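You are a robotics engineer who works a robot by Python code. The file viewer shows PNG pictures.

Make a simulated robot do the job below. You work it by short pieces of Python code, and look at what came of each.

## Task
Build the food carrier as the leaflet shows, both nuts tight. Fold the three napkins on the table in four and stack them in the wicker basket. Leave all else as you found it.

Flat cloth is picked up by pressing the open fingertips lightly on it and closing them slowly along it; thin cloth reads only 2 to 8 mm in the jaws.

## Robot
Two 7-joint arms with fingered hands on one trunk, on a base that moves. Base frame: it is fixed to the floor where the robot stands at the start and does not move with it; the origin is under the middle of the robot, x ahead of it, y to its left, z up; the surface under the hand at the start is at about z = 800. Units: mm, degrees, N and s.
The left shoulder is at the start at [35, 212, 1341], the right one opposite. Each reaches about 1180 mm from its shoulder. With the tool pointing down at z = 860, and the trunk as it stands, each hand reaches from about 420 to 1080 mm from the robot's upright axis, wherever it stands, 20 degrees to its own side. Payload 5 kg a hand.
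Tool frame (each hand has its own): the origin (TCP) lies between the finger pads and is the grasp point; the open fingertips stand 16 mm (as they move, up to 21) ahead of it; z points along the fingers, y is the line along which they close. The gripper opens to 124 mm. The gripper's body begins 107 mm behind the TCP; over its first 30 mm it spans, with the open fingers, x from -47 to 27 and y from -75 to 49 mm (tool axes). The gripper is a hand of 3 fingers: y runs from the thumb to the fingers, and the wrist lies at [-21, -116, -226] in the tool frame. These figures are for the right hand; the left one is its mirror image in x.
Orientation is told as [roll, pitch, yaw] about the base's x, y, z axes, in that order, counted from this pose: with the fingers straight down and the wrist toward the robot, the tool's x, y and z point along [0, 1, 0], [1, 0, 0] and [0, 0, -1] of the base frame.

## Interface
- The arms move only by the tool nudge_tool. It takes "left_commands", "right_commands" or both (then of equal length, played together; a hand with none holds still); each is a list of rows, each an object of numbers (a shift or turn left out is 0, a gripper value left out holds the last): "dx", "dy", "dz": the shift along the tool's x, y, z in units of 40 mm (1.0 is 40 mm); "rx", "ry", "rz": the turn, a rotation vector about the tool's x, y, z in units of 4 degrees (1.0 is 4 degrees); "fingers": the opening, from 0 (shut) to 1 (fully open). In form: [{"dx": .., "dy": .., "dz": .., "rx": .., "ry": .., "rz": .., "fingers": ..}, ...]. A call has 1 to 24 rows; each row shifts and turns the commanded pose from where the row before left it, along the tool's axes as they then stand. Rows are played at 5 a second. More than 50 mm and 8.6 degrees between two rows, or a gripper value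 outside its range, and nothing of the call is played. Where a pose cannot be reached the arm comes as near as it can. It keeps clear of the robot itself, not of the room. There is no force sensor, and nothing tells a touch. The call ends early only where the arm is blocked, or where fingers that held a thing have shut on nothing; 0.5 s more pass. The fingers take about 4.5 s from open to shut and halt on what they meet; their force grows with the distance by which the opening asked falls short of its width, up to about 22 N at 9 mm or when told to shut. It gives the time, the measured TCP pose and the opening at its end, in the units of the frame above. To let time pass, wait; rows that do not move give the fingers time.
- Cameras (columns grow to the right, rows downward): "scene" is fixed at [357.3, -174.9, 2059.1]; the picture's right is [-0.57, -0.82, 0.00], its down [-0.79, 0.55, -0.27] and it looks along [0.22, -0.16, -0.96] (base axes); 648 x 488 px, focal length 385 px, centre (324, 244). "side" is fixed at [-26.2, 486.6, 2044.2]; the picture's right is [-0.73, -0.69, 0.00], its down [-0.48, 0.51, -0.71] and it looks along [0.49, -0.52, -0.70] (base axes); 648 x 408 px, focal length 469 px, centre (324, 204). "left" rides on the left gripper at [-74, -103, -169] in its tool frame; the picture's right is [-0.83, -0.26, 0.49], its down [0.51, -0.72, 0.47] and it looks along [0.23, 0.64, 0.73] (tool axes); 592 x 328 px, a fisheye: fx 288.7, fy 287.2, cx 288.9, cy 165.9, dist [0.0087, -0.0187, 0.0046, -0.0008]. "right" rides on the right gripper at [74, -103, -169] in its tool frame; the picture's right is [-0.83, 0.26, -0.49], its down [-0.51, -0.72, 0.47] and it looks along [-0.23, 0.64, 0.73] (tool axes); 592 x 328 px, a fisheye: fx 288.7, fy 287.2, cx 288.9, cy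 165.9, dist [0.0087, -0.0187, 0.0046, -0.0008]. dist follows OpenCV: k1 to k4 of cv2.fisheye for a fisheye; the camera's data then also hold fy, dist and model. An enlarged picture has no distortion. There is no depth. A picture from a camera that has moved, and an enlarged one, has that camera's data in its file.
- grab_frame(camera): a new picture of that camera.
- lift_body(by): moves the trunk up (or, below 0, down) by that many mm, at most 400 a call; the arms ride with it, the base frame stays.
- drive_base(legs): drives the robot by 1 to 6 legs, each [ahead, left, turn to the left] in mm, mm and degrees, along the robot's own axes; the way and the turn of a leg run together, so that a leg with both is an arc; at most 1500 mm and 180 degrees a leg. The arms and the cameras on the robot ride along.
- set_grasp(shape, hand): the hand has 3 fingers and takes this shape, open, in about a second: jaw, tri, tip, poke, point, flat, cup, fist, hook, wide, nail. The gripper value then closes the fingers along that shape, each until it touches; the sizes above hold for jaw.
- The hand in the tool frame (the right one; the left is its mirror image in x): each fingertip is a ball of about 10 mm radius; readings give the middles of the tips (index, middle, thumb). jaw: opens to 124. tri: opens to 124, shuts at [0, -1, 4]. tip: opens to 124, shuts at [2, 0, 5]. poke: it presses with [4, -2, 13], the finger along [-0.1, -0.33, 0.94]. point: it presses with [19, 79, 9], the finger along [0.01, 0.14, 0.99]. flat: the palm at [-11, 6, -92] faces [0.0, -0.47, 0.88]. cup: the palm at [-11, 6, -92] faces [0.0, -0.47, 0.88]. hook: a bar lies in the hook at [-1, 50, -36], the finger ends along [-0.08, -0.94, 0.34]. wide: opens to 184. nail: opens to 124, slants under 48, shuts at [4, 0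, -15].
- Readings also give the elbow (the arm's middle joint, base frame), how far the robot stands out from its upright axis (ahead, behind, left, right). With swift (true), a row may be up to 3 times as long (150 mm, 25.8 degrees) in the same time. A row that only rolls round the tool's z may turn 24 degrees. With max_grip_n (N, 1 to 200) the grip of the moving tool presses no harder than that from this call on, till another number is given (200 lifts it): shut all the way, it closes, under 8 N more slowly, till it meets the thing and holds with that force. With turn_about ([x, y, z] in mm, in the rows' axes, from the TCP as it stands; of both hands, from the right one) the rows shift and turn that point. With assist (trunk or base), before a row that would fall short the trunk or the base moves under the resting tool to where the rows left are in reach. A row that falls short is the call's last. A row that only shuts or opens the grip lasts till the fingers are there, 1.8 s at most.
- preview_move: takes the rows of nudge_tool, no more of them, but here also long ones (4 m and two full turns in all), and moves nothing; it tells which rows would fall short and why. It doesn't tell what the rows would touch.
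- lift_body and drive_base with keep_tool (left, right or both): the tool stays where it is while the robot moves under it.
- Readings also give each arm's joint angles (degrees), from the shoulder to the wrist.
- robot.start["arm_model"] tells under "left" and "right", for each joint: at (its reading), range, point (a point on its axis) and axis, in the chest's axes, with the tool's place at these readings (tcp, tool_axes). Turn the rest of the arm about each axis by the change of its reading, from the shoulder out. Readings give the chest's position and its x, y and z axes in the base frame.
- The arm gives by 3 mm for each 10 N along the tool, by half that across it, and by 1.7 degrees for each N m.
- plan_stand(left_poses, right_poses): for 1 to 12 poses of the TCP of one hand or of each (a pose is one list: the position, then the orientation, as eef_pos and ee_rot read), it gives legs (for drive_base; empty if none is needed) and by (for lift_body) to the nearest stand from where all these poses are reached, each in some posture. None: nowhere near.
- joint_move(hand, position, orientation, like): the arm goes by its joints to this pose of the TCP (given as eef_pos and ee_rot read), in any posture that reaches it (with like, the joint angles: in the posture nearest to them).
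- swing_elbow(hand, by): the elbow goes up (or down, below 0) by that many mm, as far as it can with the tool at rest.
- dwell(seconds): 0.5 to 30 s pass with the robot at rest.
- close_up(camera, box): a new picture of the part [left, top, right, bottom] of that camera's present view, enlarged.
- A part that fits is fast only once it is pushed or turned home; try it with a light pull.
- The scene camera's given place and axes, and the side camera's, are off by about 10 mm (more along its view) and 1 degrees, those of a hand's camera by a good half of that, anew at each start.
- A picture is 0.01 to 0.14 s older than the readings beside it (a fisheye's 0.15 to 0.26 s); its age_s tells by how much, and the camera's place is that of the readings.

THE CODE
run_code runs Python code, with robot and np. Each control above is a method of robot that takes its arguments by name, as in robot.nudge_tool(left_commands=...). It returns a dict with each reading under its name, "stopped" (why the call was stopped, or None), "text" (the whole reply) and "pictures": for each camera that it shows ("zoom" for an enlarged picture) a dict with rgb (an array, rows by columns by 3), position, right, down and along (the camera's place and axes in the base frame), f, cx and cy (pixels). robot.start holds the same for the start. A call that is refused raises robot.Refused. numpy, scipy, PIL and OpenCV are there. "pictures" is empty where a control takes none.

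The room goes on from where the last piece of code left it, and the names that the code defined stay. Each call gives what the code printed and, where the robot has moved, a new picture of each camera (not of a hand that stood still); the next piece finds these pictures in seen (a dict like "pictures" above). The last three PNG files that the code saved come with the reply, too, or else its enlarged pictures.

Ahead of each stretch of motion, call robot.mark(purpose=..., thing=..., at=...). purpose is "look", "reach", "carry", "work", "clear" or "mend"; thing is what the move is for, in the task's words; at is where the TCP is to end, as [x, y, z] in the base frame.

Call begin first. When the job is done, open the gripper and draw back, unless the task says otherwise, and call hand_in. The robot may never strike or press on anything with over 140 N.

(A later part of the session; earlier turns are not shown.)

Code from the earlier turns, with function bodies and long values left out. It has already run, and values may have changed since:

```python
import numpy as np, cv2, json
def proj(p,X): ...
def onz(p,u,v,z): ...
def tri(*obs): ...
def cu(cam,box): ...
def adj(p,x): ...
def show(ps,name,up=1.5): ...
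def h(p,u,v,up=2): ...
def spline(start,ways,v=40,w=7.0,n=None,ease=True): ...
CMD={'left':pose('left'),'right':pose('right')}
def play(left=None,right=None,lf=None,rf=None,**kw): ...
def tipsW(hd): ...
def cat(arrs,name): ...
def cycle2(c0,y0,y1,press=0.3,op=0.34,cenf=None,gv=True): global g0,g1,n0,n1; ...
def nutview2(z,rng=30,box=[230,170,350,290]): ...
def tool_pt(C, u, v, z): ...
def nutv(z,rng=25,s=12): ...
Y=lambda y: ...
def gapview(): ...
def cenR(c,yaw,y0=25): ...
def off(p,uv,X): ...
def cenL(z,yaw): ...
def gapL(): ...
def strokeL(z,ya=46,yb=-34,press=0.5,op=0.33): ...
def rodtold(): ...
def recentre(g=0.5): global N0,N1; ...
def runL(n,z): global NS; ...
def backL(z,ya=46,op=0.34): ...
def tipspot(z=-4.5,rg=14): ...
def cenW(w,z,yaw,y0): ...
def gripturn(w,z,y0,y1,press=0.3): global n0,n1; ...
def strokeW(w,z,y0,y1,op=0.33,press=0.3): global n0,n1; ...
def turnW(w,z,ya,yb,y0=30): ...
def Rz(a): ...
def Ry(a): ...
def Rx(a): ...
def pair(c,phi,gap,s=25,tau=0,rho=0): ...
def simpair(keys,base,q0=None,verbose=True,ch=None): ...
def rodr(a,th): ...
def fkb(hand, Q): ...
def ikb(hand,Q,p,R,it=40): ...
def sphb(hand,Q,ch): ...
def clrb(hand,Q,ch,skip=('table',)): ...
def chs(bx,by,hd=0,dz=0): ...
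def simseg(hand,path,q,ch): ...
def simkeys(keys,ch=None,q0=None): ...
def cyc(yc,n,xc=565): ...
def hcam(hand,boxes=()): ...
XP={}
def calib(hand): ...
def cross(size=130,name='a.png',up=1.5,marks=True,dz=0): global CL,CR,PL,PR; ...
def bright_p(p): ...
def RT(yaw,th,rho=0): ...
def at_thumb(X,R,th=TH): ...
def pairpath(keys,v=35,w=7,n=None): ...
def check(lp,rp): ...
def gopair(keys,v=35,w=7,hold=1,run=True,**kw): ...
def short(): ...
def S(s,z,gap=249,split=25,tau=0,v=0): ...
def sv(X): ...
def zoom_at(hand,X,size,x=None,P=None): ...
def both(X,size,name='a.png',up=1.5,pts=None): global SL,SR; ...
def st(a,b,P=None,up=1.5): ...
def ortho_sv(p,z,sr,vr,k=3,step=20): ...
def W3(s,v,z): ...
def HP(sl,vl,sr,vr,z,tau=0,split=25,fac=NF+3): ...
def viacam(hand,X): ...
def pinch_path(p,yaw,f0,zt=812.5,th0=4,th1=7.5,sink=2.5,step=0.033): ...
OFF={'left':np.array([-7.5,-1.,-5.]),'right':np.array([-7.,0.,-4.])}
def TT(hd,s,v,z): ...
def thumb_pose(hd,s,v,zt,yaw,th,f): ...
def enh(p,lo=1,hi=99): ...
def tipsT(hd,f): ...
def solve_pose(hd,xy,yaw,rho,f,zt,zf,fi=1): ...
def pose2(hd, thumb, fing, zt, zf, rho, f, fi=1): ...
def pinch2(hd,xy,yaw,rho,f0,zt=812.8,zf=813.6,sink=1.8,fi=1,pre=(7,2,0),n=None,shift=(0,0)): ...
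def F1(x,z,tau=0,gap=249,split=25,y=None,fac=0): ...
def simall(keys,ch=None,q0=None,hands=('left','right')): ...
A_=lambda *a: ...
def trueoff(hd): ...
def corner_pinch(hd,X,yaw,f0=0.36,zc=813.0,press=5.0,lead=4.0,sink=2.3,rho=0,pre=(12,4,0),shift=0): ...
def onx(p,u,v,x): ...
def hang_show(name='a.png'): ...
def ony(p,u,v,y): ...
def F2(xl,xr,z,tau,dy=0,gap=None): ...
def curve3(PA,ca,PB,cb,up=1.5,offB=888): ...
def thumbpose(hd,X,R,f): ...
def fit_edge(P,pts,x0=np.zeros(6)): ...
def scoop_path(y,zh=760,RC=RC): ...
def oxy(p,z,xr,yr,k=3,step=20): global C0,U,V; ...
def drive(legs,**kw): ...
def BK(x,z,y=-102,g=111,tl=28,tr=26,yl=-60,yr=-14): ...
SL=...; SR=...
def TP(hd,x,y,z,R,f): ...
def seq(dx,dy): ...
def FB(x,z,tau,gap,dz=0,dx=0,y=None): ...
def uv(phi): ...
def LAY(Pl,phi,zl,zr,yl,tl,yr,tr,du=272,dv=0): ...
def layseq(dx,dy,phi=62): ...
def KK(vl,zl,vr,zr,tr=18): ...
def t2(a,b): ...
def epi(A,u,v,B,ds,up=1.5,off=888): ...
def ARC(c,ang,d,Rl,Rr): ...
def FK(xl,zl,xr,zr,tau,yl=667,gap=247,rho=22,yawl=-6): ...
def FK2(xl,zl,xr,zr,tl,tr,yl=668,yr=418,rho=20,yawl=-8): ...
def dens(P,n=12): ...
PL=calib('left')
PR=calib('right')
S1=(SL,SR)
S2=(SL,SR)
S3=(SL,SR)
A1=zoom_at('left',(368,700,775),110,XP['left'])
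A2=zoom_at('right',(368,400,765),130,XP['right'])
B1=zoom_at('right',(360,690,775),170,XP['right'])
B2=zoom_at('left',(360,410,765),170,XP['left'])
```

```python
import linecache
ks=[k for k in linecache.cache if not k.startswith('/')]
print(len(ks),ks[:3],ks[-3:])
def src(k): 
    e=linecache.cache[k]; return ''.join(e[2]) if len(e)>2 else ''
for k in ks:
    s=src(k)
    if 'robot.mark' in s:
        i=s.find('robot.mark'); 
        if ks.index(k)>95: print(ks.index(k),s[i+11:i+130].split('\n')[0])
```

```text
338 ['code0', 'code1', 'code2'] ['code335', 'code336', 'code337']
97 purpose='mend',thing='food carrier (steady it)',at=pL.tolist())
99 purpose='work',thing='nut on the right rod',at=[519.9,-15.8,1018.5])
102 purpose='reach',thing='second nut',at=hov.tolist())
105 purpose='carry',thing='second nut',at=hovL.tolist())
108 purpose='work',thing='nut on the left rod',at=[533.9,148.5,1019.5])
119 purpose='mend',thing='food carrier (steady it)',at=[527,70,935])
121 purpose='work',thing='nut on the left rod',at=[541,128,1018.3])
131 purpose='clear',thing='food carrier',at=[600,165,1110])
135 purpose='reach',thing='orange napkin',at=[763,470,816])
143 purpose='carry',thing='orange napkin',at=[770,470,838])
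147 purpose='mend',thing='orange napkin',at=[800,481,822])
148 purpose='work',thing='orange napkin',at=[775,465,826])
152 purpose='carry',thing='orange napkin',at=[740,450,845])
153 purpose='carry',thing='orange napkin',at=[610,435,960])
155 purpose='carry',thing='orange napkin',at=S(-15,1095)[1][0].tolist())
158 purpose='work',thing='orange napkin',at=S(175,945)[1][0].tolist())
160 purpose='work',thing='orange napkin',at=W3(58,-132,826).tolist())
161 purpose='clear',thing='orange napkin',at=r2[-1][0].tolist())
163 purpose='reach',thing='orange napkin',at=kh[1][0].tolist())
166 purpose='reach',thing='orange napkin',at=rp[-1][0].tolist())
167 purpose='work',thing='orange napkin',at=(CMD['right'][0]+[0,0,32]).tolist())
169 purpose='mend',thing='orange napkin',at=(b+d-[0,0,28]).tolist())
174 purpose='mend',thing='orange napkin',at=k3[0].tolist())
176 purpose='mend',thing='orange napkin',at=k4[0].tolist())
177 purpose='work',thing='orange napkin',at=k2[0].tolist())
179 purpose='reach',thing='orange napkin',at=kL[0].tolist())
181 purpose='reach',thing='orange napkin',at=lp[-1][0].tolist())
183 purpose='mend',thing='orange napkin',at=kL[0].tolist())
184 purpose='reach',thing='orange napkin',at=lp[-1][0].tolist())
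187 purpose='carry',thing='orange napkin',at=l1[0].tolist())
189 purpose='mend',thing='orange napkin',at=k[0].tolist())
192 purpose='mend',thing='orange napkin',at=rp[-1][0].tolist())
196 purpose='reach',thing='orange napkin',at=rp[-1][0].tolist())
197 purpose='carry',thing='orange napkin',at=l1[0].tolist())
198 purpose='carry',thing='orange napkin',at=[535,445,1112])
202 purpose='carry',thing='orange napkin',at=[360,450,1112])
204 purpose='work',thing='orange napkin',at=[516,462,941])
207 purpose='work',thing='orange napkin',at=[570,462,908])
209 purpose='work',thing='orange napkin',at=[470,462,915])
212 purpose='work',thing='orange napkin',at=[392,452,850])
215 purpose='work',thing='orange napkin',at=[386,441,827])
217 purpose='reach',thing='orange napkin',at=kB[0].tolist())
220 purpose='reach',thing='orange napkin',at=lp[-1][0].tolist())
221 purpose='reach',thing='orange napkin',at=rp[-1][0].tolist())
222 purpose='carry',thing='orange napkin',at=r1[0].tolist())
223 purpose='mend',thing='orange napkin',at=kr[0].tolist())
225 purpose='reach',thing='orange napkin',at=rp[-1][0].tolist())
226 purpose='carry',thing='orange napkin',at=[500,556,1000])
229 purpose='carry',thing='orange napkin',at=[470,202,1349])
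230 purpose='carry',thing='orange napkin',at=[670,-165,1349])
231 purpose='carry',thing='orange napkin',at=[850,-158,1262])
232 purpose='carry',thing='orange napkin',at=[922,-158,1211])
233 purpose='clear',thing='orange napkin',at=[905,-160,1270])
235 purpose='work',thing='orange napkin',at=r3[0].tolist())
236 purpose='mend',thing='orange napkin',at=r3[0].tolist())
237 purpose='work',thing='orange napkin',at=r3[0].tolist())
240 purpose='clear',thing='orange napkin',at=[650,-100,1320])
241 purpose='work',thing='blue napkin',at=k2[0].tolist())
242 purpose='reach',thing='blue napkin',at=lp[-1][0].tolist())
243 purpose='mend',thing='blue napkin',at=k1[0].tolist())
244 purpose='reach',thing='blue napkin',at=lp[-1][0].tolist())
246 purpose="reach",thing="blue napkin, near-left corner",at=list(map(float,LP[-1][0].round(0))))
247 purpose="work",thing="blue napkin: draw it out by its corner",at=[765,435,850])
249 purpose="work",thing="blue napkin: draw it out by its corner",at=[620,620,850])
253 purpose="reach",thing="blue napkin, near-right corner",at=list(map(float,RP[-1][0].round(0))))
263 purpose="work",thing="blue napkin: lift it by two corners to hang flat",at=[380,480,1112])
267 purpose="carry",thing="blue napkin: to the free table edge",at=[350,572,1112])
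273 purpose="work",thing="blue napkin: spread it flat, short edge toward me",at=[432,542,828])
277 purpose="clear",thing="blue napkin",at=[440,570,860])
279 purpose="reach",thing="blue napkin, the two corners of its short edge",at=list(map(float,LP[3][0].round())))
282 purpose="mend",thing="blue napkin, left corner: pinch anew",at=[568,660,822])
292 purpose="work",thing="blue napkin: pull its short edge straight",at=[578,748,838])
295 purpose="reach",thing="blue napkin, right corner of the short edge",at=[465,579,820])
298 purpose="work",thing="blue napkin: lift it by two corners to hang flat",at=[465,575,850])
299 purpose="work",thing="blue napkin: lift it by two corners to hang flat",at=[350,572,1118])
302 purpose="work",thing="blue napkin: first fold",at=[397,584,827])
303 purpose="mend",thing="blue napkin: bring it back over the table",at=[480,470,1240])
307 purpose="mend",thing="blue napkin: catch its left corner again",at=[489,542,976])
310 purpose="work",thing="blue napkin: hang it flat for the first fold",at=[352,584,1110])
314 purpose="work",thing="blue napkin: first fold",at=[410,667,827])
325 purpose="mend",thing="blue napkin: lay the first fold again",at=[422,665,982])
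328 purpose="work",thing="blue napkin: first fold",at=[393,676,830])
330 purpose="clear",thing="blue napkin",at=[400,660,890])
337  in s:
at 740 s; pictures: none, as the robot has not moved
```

```python
OFF['left']=trueoff('left'); OFF['right']=trueoff('right'); print(OFF)
OFF['left'][2]=-3.3
RLs=RT(-10,22); RRs=RT(25,22); f=0.33
def KS(x,z): return (TP('left',x,640,z,RLs,f),TP('right',x,452,z,RRs,f))
k0=KS(387,836); k1=KS(388,811); k2=KS(418,811)
lp1,rp1=pairpath([k0,k1],v=14,w=4.5); sav=dict(CMD); CMD['left'],CMD['right']=k1; lp2,rp2=pairpath([k2],v=7); CMD.update(sav)
lp=lp1+lp2+[lp2[-1]]; rp=rp1+rp2+[rp2[-1]]
print(len(lp),[np.round(p[0]) for p in lp[:8]])
robot.mark(purpose='work',thing='blue napkin: level the hems of the first fold',at=[float(v) for v in k2[0][0].round()])
if check(lp,rp):
    r=play(left=lp,right=rp); short(); print(r['stopped'])
    PL=calib('left'); PR=calib('right'); show([bright_p(PL),bright_p(PR)],'a.png',1.5)
    cat([oxy(PL,803,(320,520),(360,730),k=2),oxy(PR,803,(320,520),(360,730),k=2)],'b.png')
    print(trueoff('left'),trueoff('right'),tipsW('left'),tipsW('right'))
```

```text
{'left': array([-8.95, -1.45, -2.43]), 'right': array([-5.73, -1.84, -5.57])}
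15 [array([407., 673., 871.]), array([412., 662., 870.]), array([416., 651., 867.]), array([420., 642., 863.]), array([422., 637., 858.]), array([424., 637., 849.]), array([424., 637., 836.]), array([424., 637., 830.])]
L err   0 clr  321 shelf   @0/15 mg  24 j4 q [80, 64, -105, 112, -14, -41, 101] E [43, 993, 1228]
R err   0 clr  138 carrier @13/15 mg  29 j4 q [86, 27, -112, 106, -4, -56, 98] E [236, -34, 1184]
l [451.7, 634.7, 831.0] [-0.1, -21.7, -10.1] w 39.4 E [  41.  993. 1228.] tips [[-7.6, 30.3, 5.6], [15.7, 29.3, 4.9], [0.0, -30.5, 4.0]] | cmd [454.  636.7 830.1]
r [448.0, 465.0, 833.0] [-0.2, -22.1, 25.2] w 40.5 E [ 235.  -35. 1183.] tips [[8.1, 30.3, 5.0], [-15.1, 30.1, 4.6], [1.4, -31.1, 2.8]] | cmd [448.7 465.5 832.3]
t 743.8
None
left pnp [-4.   0.3 -1.2  0.2  0.2 -0.2] 23 0.41
right pnp [-9.8 -2.5 -0.9 -0.8  0.4  0.1] 20 0.42
[-9.28 -2.89 -2.57] [-5.77 -0.61 -6.11] [[480.12 621.91 837.01]
 [483.05 645.05 837.26]
 [425.26 639.4  816.01]] [[471.67 485.07 839.74]
 [481.22 463.93 840.11]
 [422.29 454.44 818.7 ]]
at 744 s; pictures: scene, right, left, side, a.png, b.png
```

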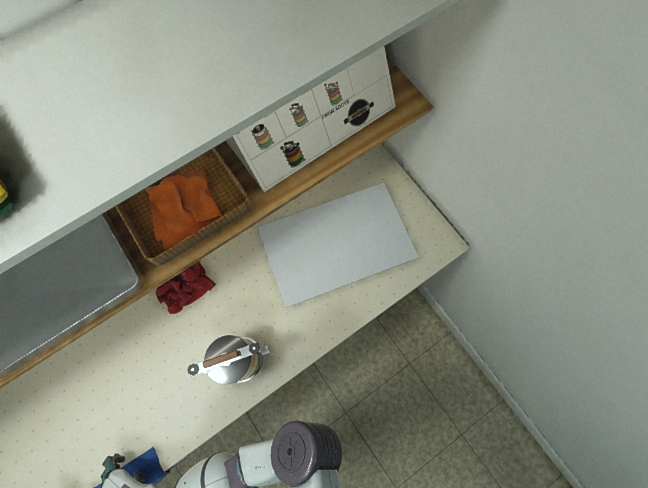

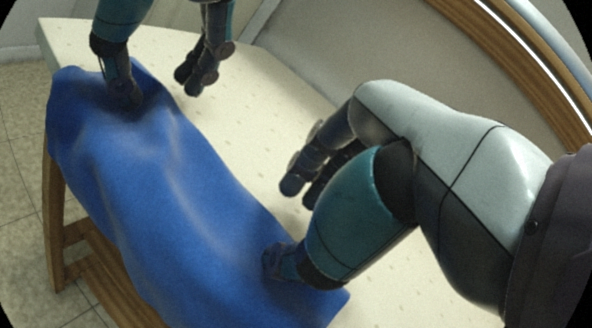

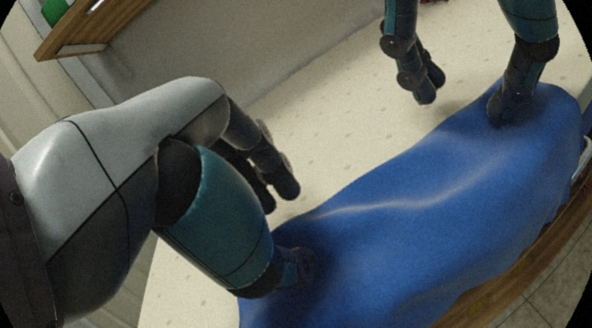

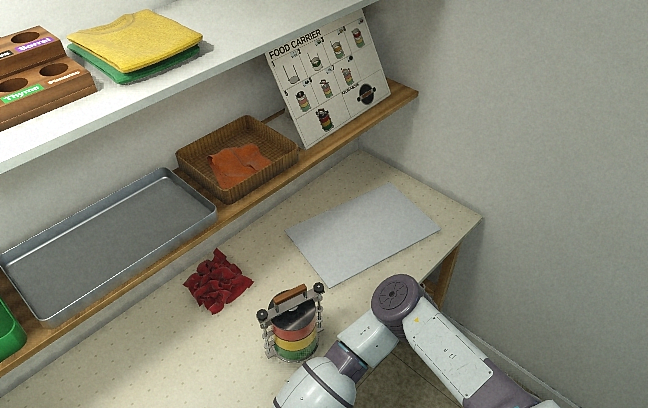

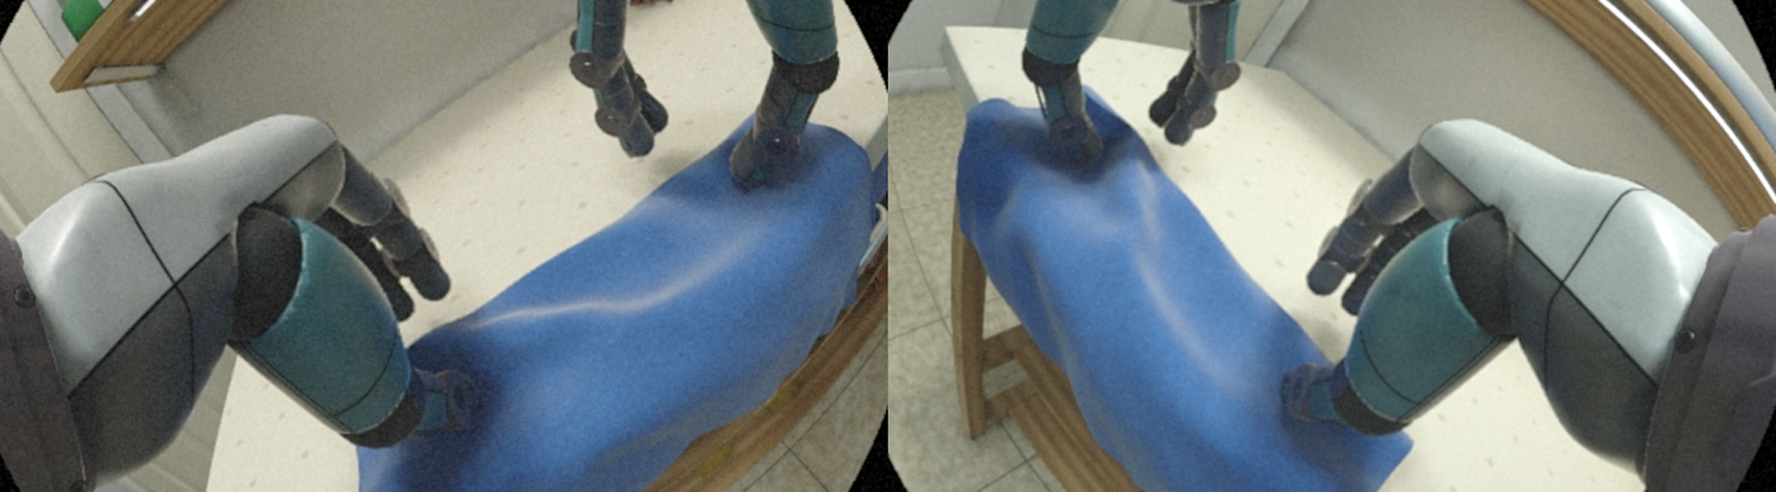

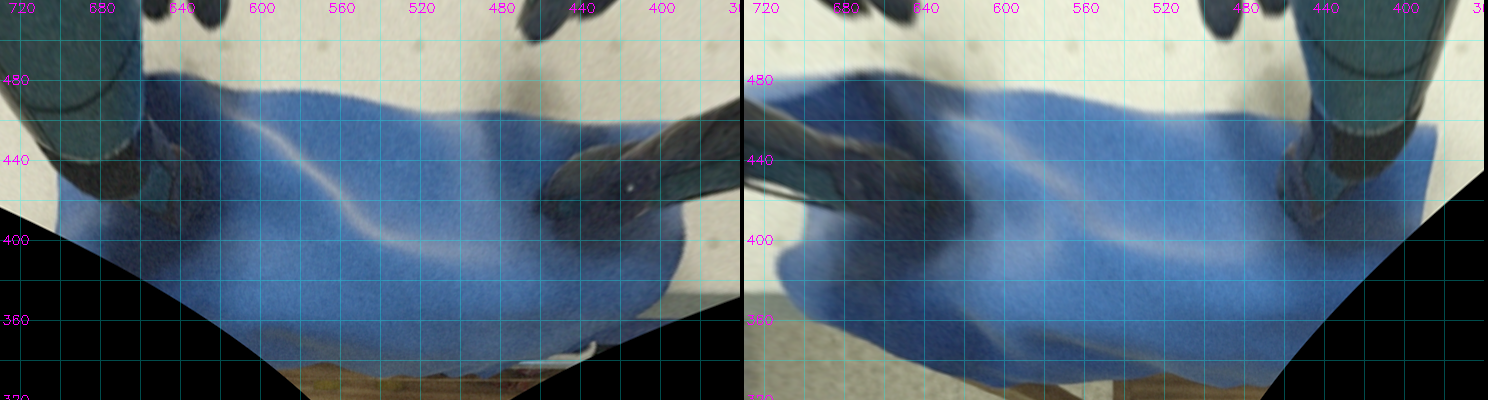

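```python
print(PL['position'],PR['position'])
A=zoom_at('left',(365,470,775),260,XP['left']); B=zoom_at('right',(365,620,775),260,XP['right'])
S1=(A,B)
show([enh(A),enh(B)],'a.png',1.5)
cross(130,'b.png',marks=False,dz=-15)
```

```text
[278.78 591.26 946.64] [262.7 461.6 949.6]
left pnp [-4.   0.5 -1.6  0.1  0.2 -0.2] 21 0.55
right pnp [-8.8 -2.2  0.3 -0.9  0.6  0.1] 20 0.51
at 744 s; pictures: a.png, b.png
```

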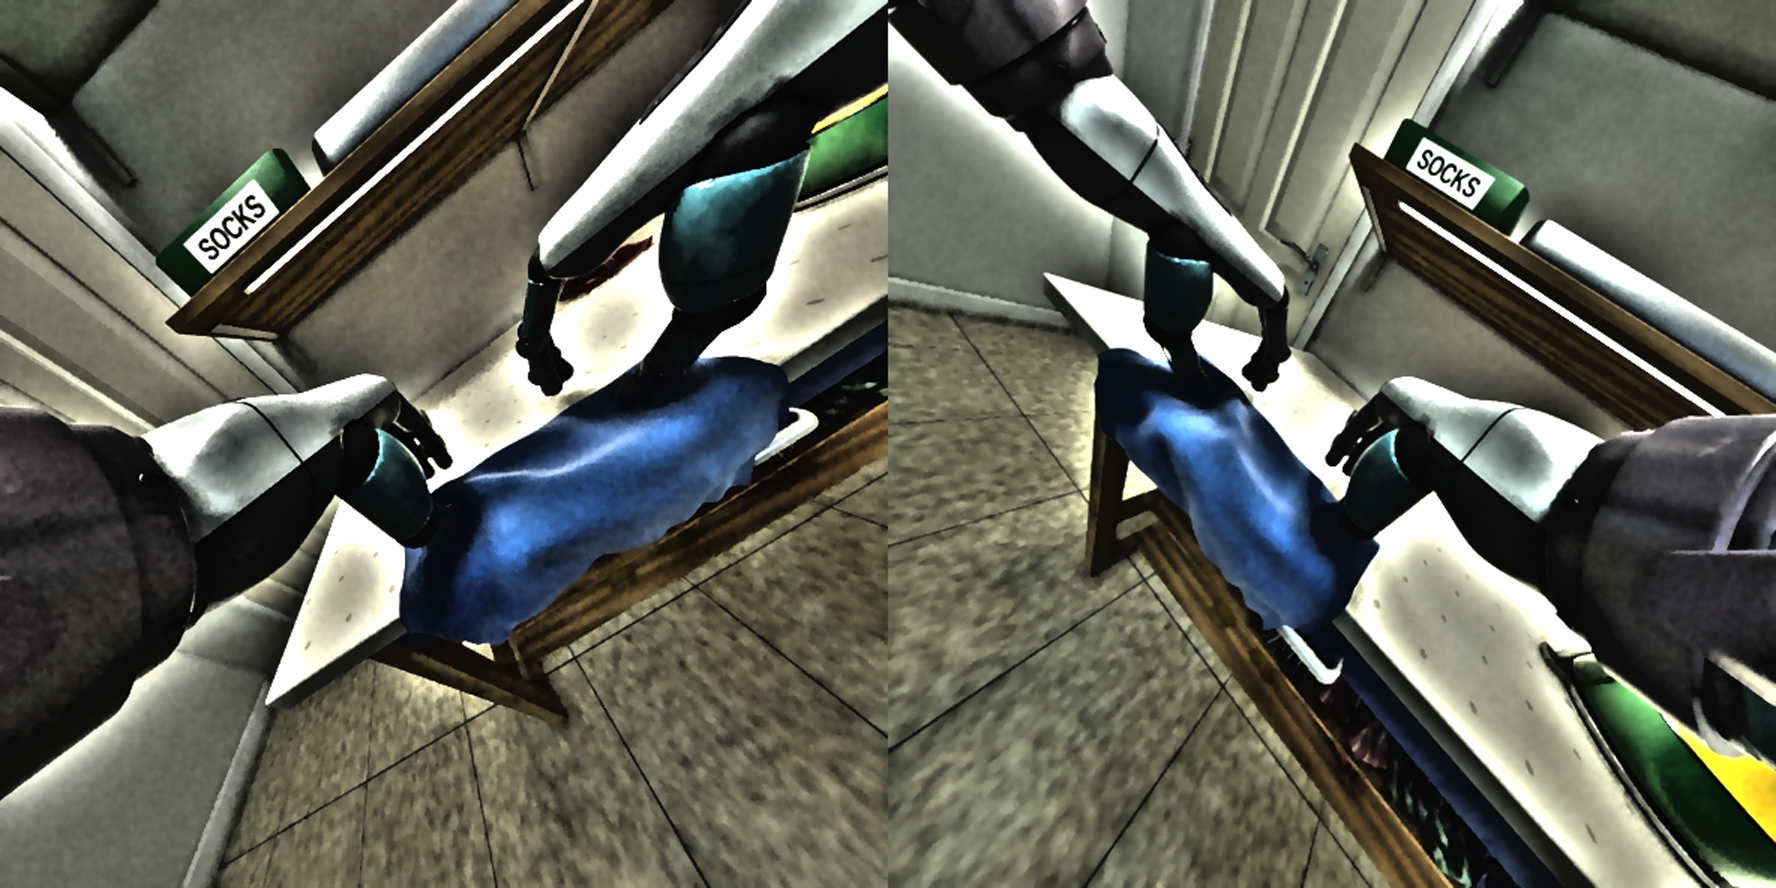

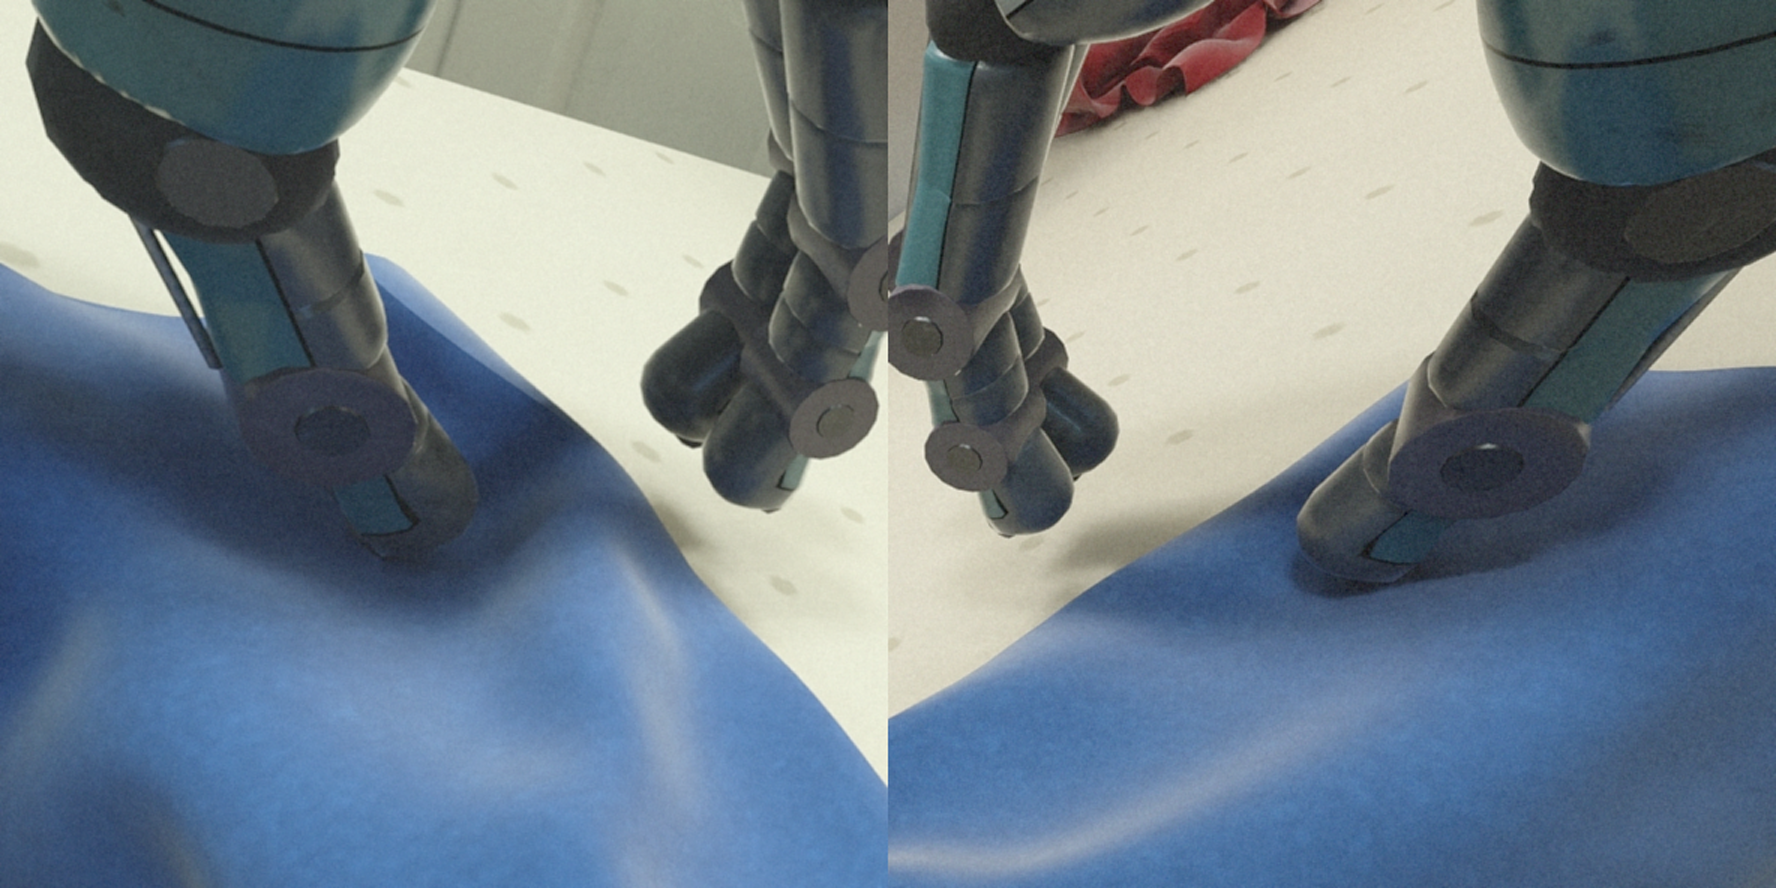

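```python
def zb(hd,box): return adj(cu(hd,box),XP[hd])
A=zb('left',[400,130,592,328]); B=zb('right',[20,60,220,260])
show([bright_p(A),bright_p(B)],'a.png',1.5); S1=(A,B)
A2=zb('left',[230,190,430,328]); B2=zb('right',[90,190,290,328])
show([bright_p(A2),bright_p(B2)],'b.png',1.5); S2=(A2,B2)
```

```text
at 744 s; pictures: a.png, b.png
```

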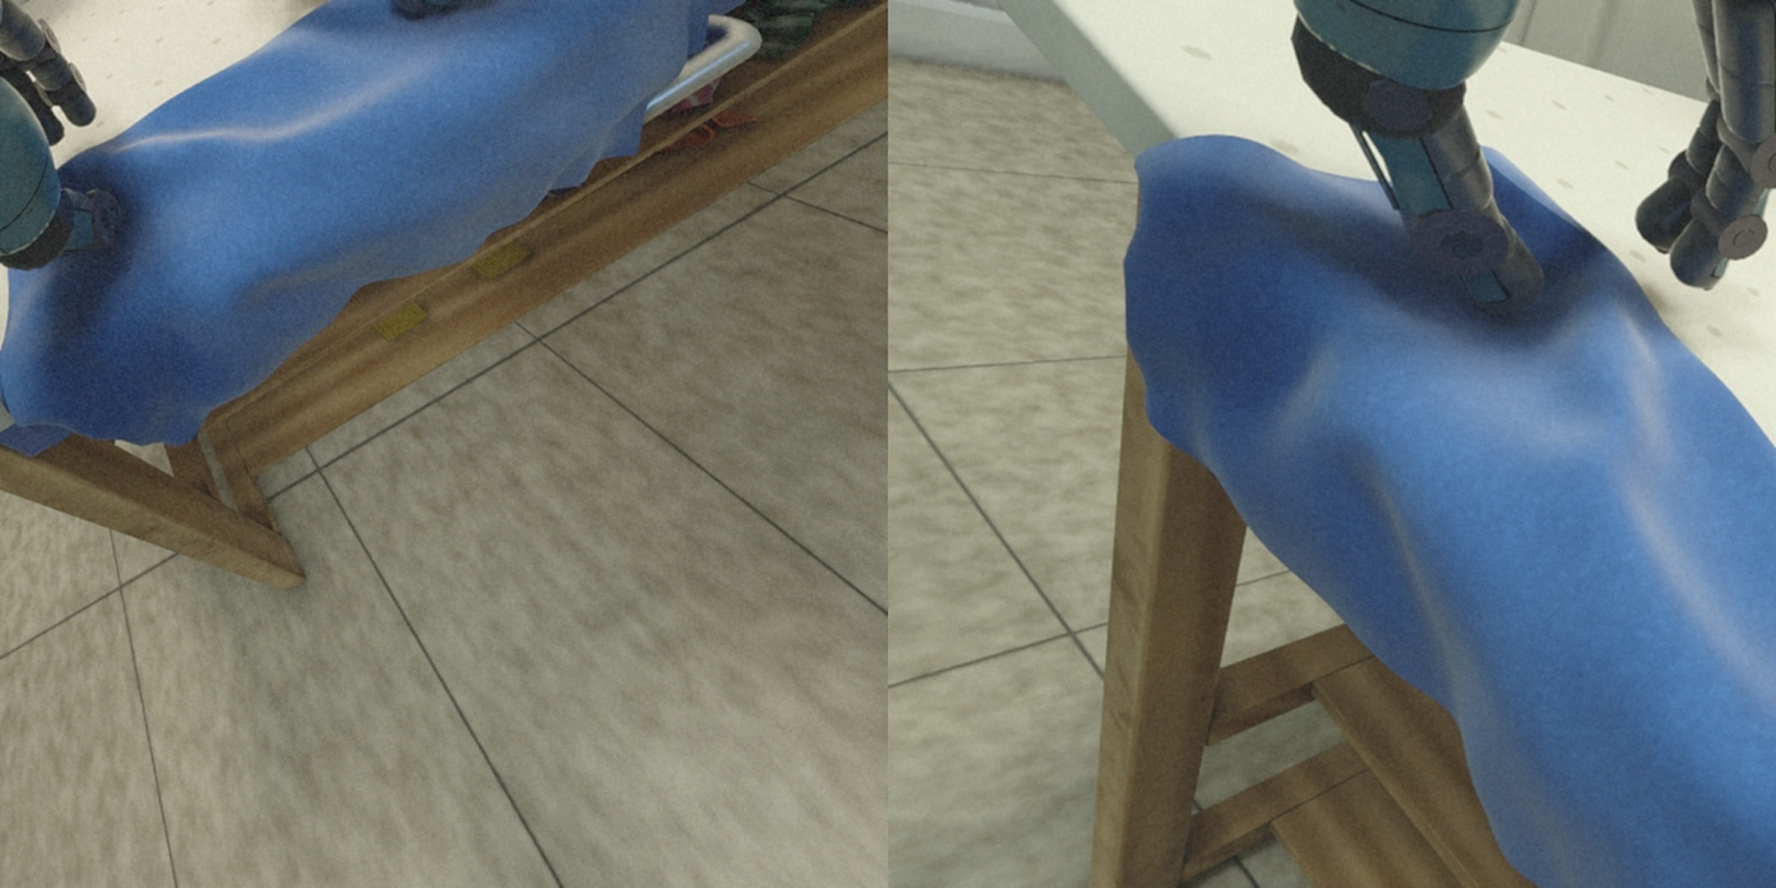

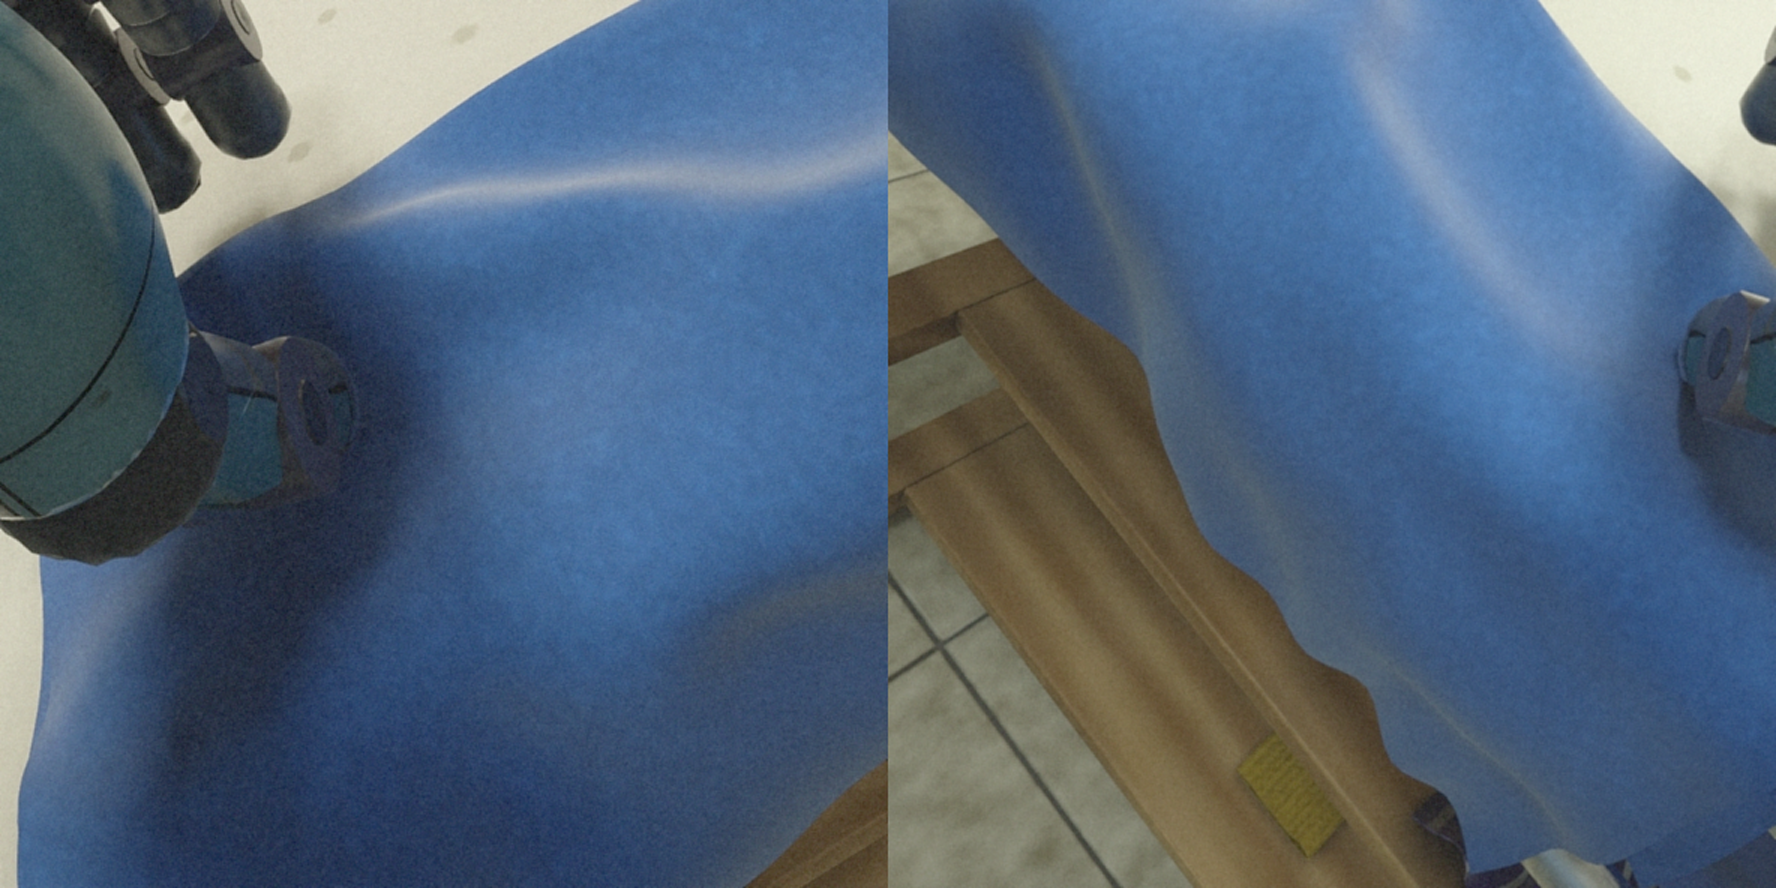

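```python
def t3(A,a,B,b):
    X,e=tri(h(A,*a,1.5),h(B,b[0]-888,b[1],1.5)); print(X.round(1),e); return X
t3(S1[0],(638,152),S2[1],(1468,870))
t3(S1[0],(190,442),S1[1],(1152,425))
t3(S1[0],(362,287),S2[1],(1138,360))
t3(S1[0],(487,238),S2[1],(1265,590))
t3(S1[0],(470,258),S2[1],(1210,545))
t3(S1[0],(600,158),S2[1],(1450,795))
t3(S1[0],(140,443),S1[1],(1125,340))
```

```text
[367.2 417.9 705.7] [0.3, 0.3]
[348.5 653.2 750.7] [0.6, 0.6]
[377.6 552.6 711.9] [0.5, 0.5]
[371.2 491.4 703.6] [0.8, 0.8]
[366.2 506.4 709. ] [0.7, 0.7]
[371.4 430.9 709.5] [0.5, 0.5]
[348.7 666.6 769.2] [0.3, 0.3]
at 744 s; pictures: none, as the robot has not moved
```

```python
print(proj(PL,np.array([[370,695,780.]])),proj(PR,np.array([[370,400,770.]])))
A=zb('left',[240,318,380,328]); B=zb('right',[150,318,290,328]); print(A['rgb'].shape)
show([bright_p(A),bright_p(B)],'a.png',1.5); S3=(A,B)
```

```text
[[274.18 371.65]] [[268.4  369.56]]
(592, 592, 3)
at 744 s; pictures: a.png
```

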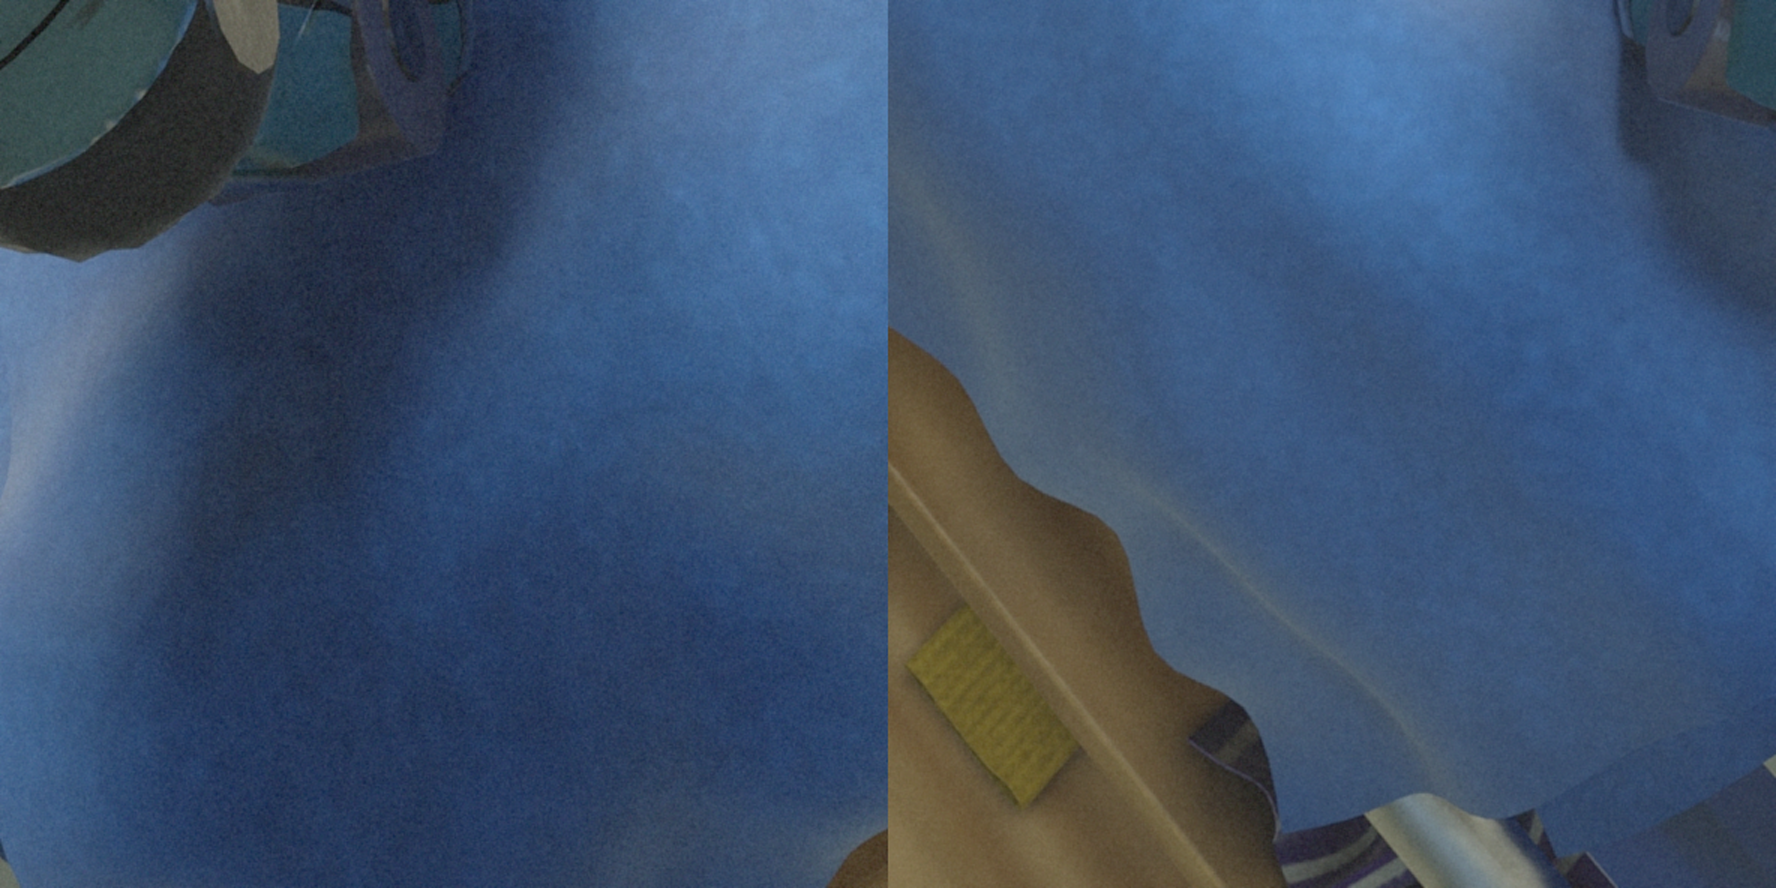

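```python
for x in(365,372,378): print(onx(S3[1],(1558-888)/1.5,862/1.5,x).round(1))
A=zb('left',[150,318,390,328]); B=zb('right',[150,318,390,328])
show([bright_p(A),bright_p(B)],'a.png',1.5); S4=(A,B)
```

```text
[365.  398.7 754.9]
[372.  394.4 741.4]
[378.  390.6 729.8]
at 744 s; pictures: a.png
```

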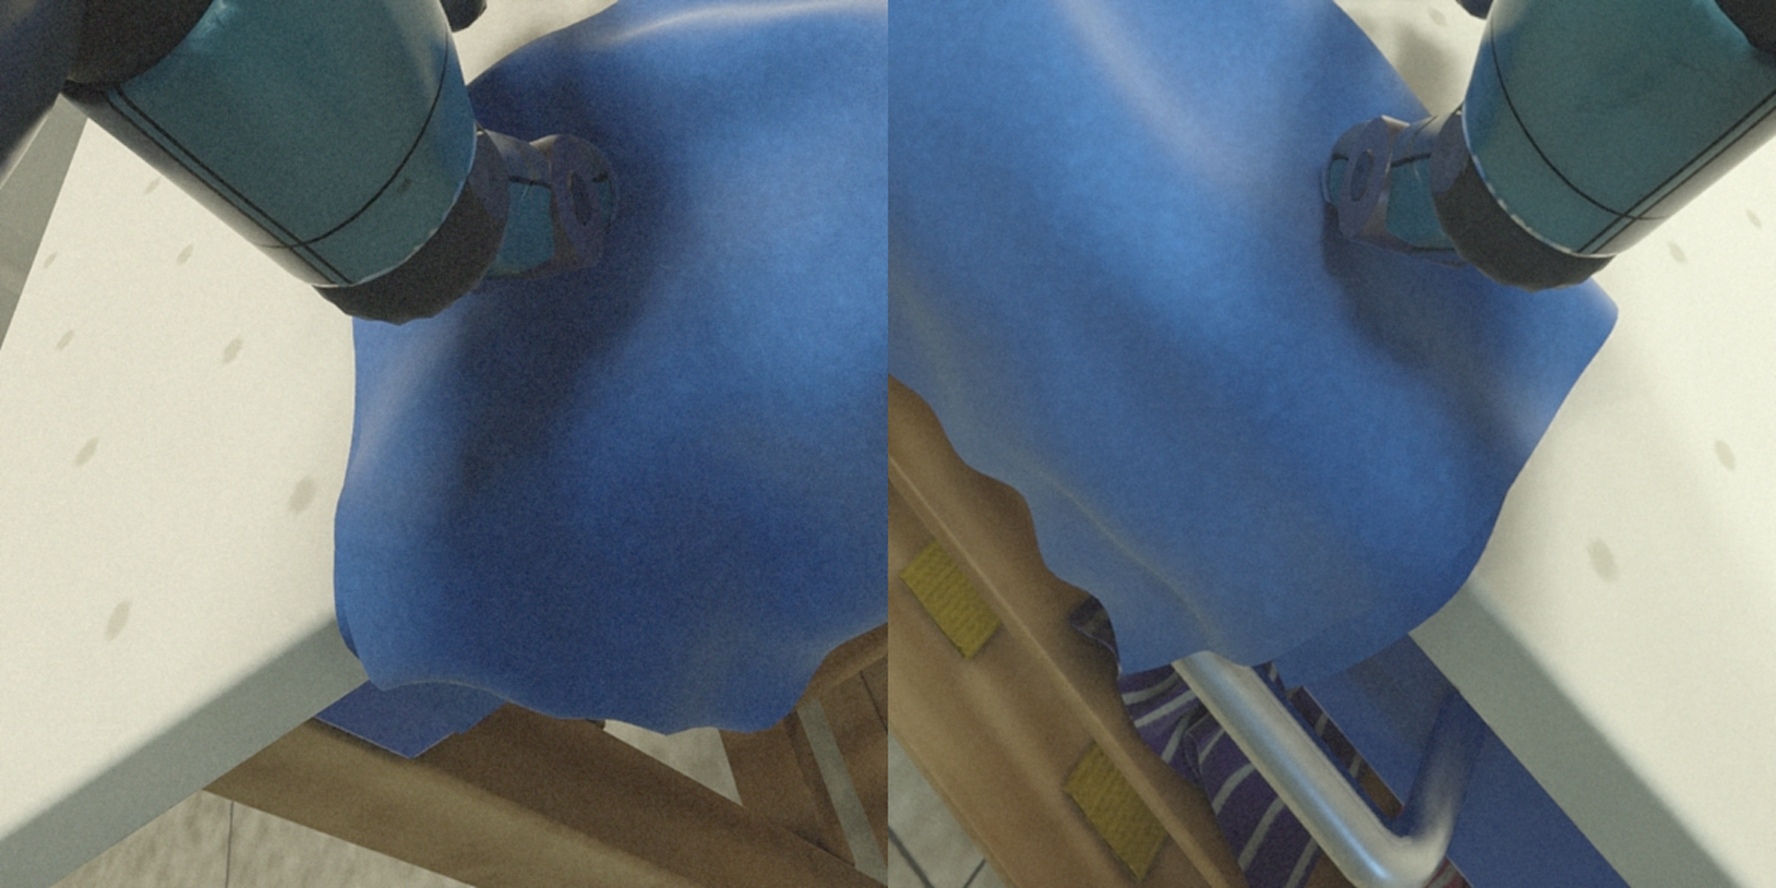

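```python
t3(S4[0],(375,685),S1[1],(1135,160))
t3(S4[0],(545,715),S1[1],(1125,265))
t3(S4[0],(660,735),S1[1],(1127,340))
t3(S4[0],(770,730),S1[1],(1152,425))
t3(S4[0],(830,650),S1[1],(1215,475))
B=zb('right',[15,65,95,175]); A=zb('left',[290,320,450,328])
show([enh(B),enh(A)],'a.png',1.5)
```

```text
[362.7 702.2 799.4] [0.2, 0.2]
[353.7 681.2 781.6] [0.1, 0.1]
[349.3 668.3 767.6] [0.3, 0.3]
[349.9 656.4 747.4] [0.6, 0.6]
[358.1 642.8 738.2] [0.4, 0.4]
at 744 s; pictures: a.png
```

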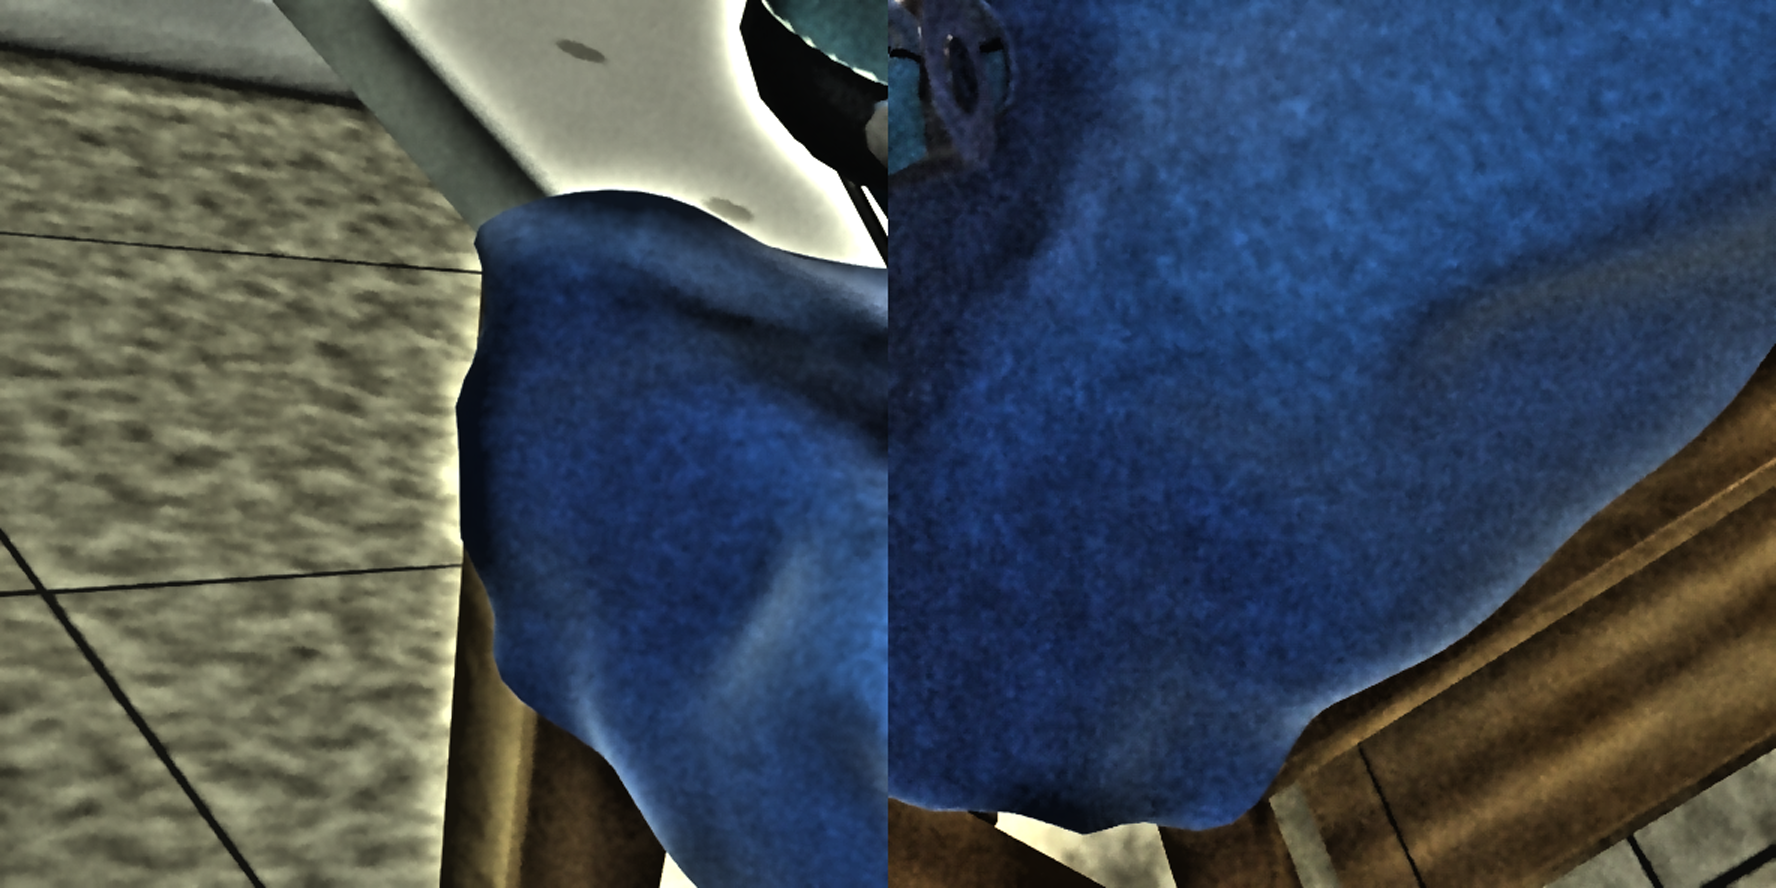

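```python
f=0.33
r0=TP('right',404,455,824,RRs,f); r1=TP('right',386,460,820,RRs,f); r2=TP('right',386,460,808.5,RRs,f); r3=TP('right',430,460,808.5,RRs,f)
rp=spline(CMD['right'],[r0,r1,r2],v=12)+[r2]+spline(r2,[r3],v=7)+[r3]
robot.mark(purpose='work',thing='blue napkin: level the hems of the first fold',at=[float(v) for v in r3[0].round()])
if check(None,rp):
    r=play(right=rp); short(); print(r['stopped'])
    PL=calib('left'); PR=calib('right'); show([bright_p(PL),bright_p(PR)],'a.png',1.5)
    cat([oxy(PL,803,(320,520),(360,730),k=2),oxy(PR,803,(320,520),(360,730),k=2)],'b.png')
    A=zb('left',[400,130,592,328]); B=zb('right',[60,318,330,328])
    show([bright_p(A),bright_p(B)],'c.png',1.5); S1=(A,B)
```

```text
R err   0 clr  134 carrier @14/16 mg  33 j4 q [86, 26, -111, 104, -3, -55, 98] E [239, -24, 1183]
l [453.1, 635.5, 830.9] [0.0, -22.1, -10.1] w 41.5 E [  43.  992. 1229.] tips [[-7.6, 30.3, 5.6], [15.7, 29.3, 4.9], [0.0, -30.5, 4.0]] | cmd [454.  636.7 830.1]
r [458.6, 472.8, 832.4] [-0.1, -21.9, 25.2] w 40.1 E [ 240.  -25. 1185.] tips [[8.1, 30.3, 5.0], [-15.1, 30.1, 4.6], [0.4, -31.4, 3.3]] | cmd [460.7 473.5 829.8]
t 747.9
None
left pnp [-4.3 -0.4 -1.6  0.2  0.1 -0.1] 18 0.45
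right pnp [-10.8  -3.2  -3.1  -0.7  -0.1   0.1] 20 1.09
at 748 s; pictures: scene, right, side, a.png, b.png, c.png
```

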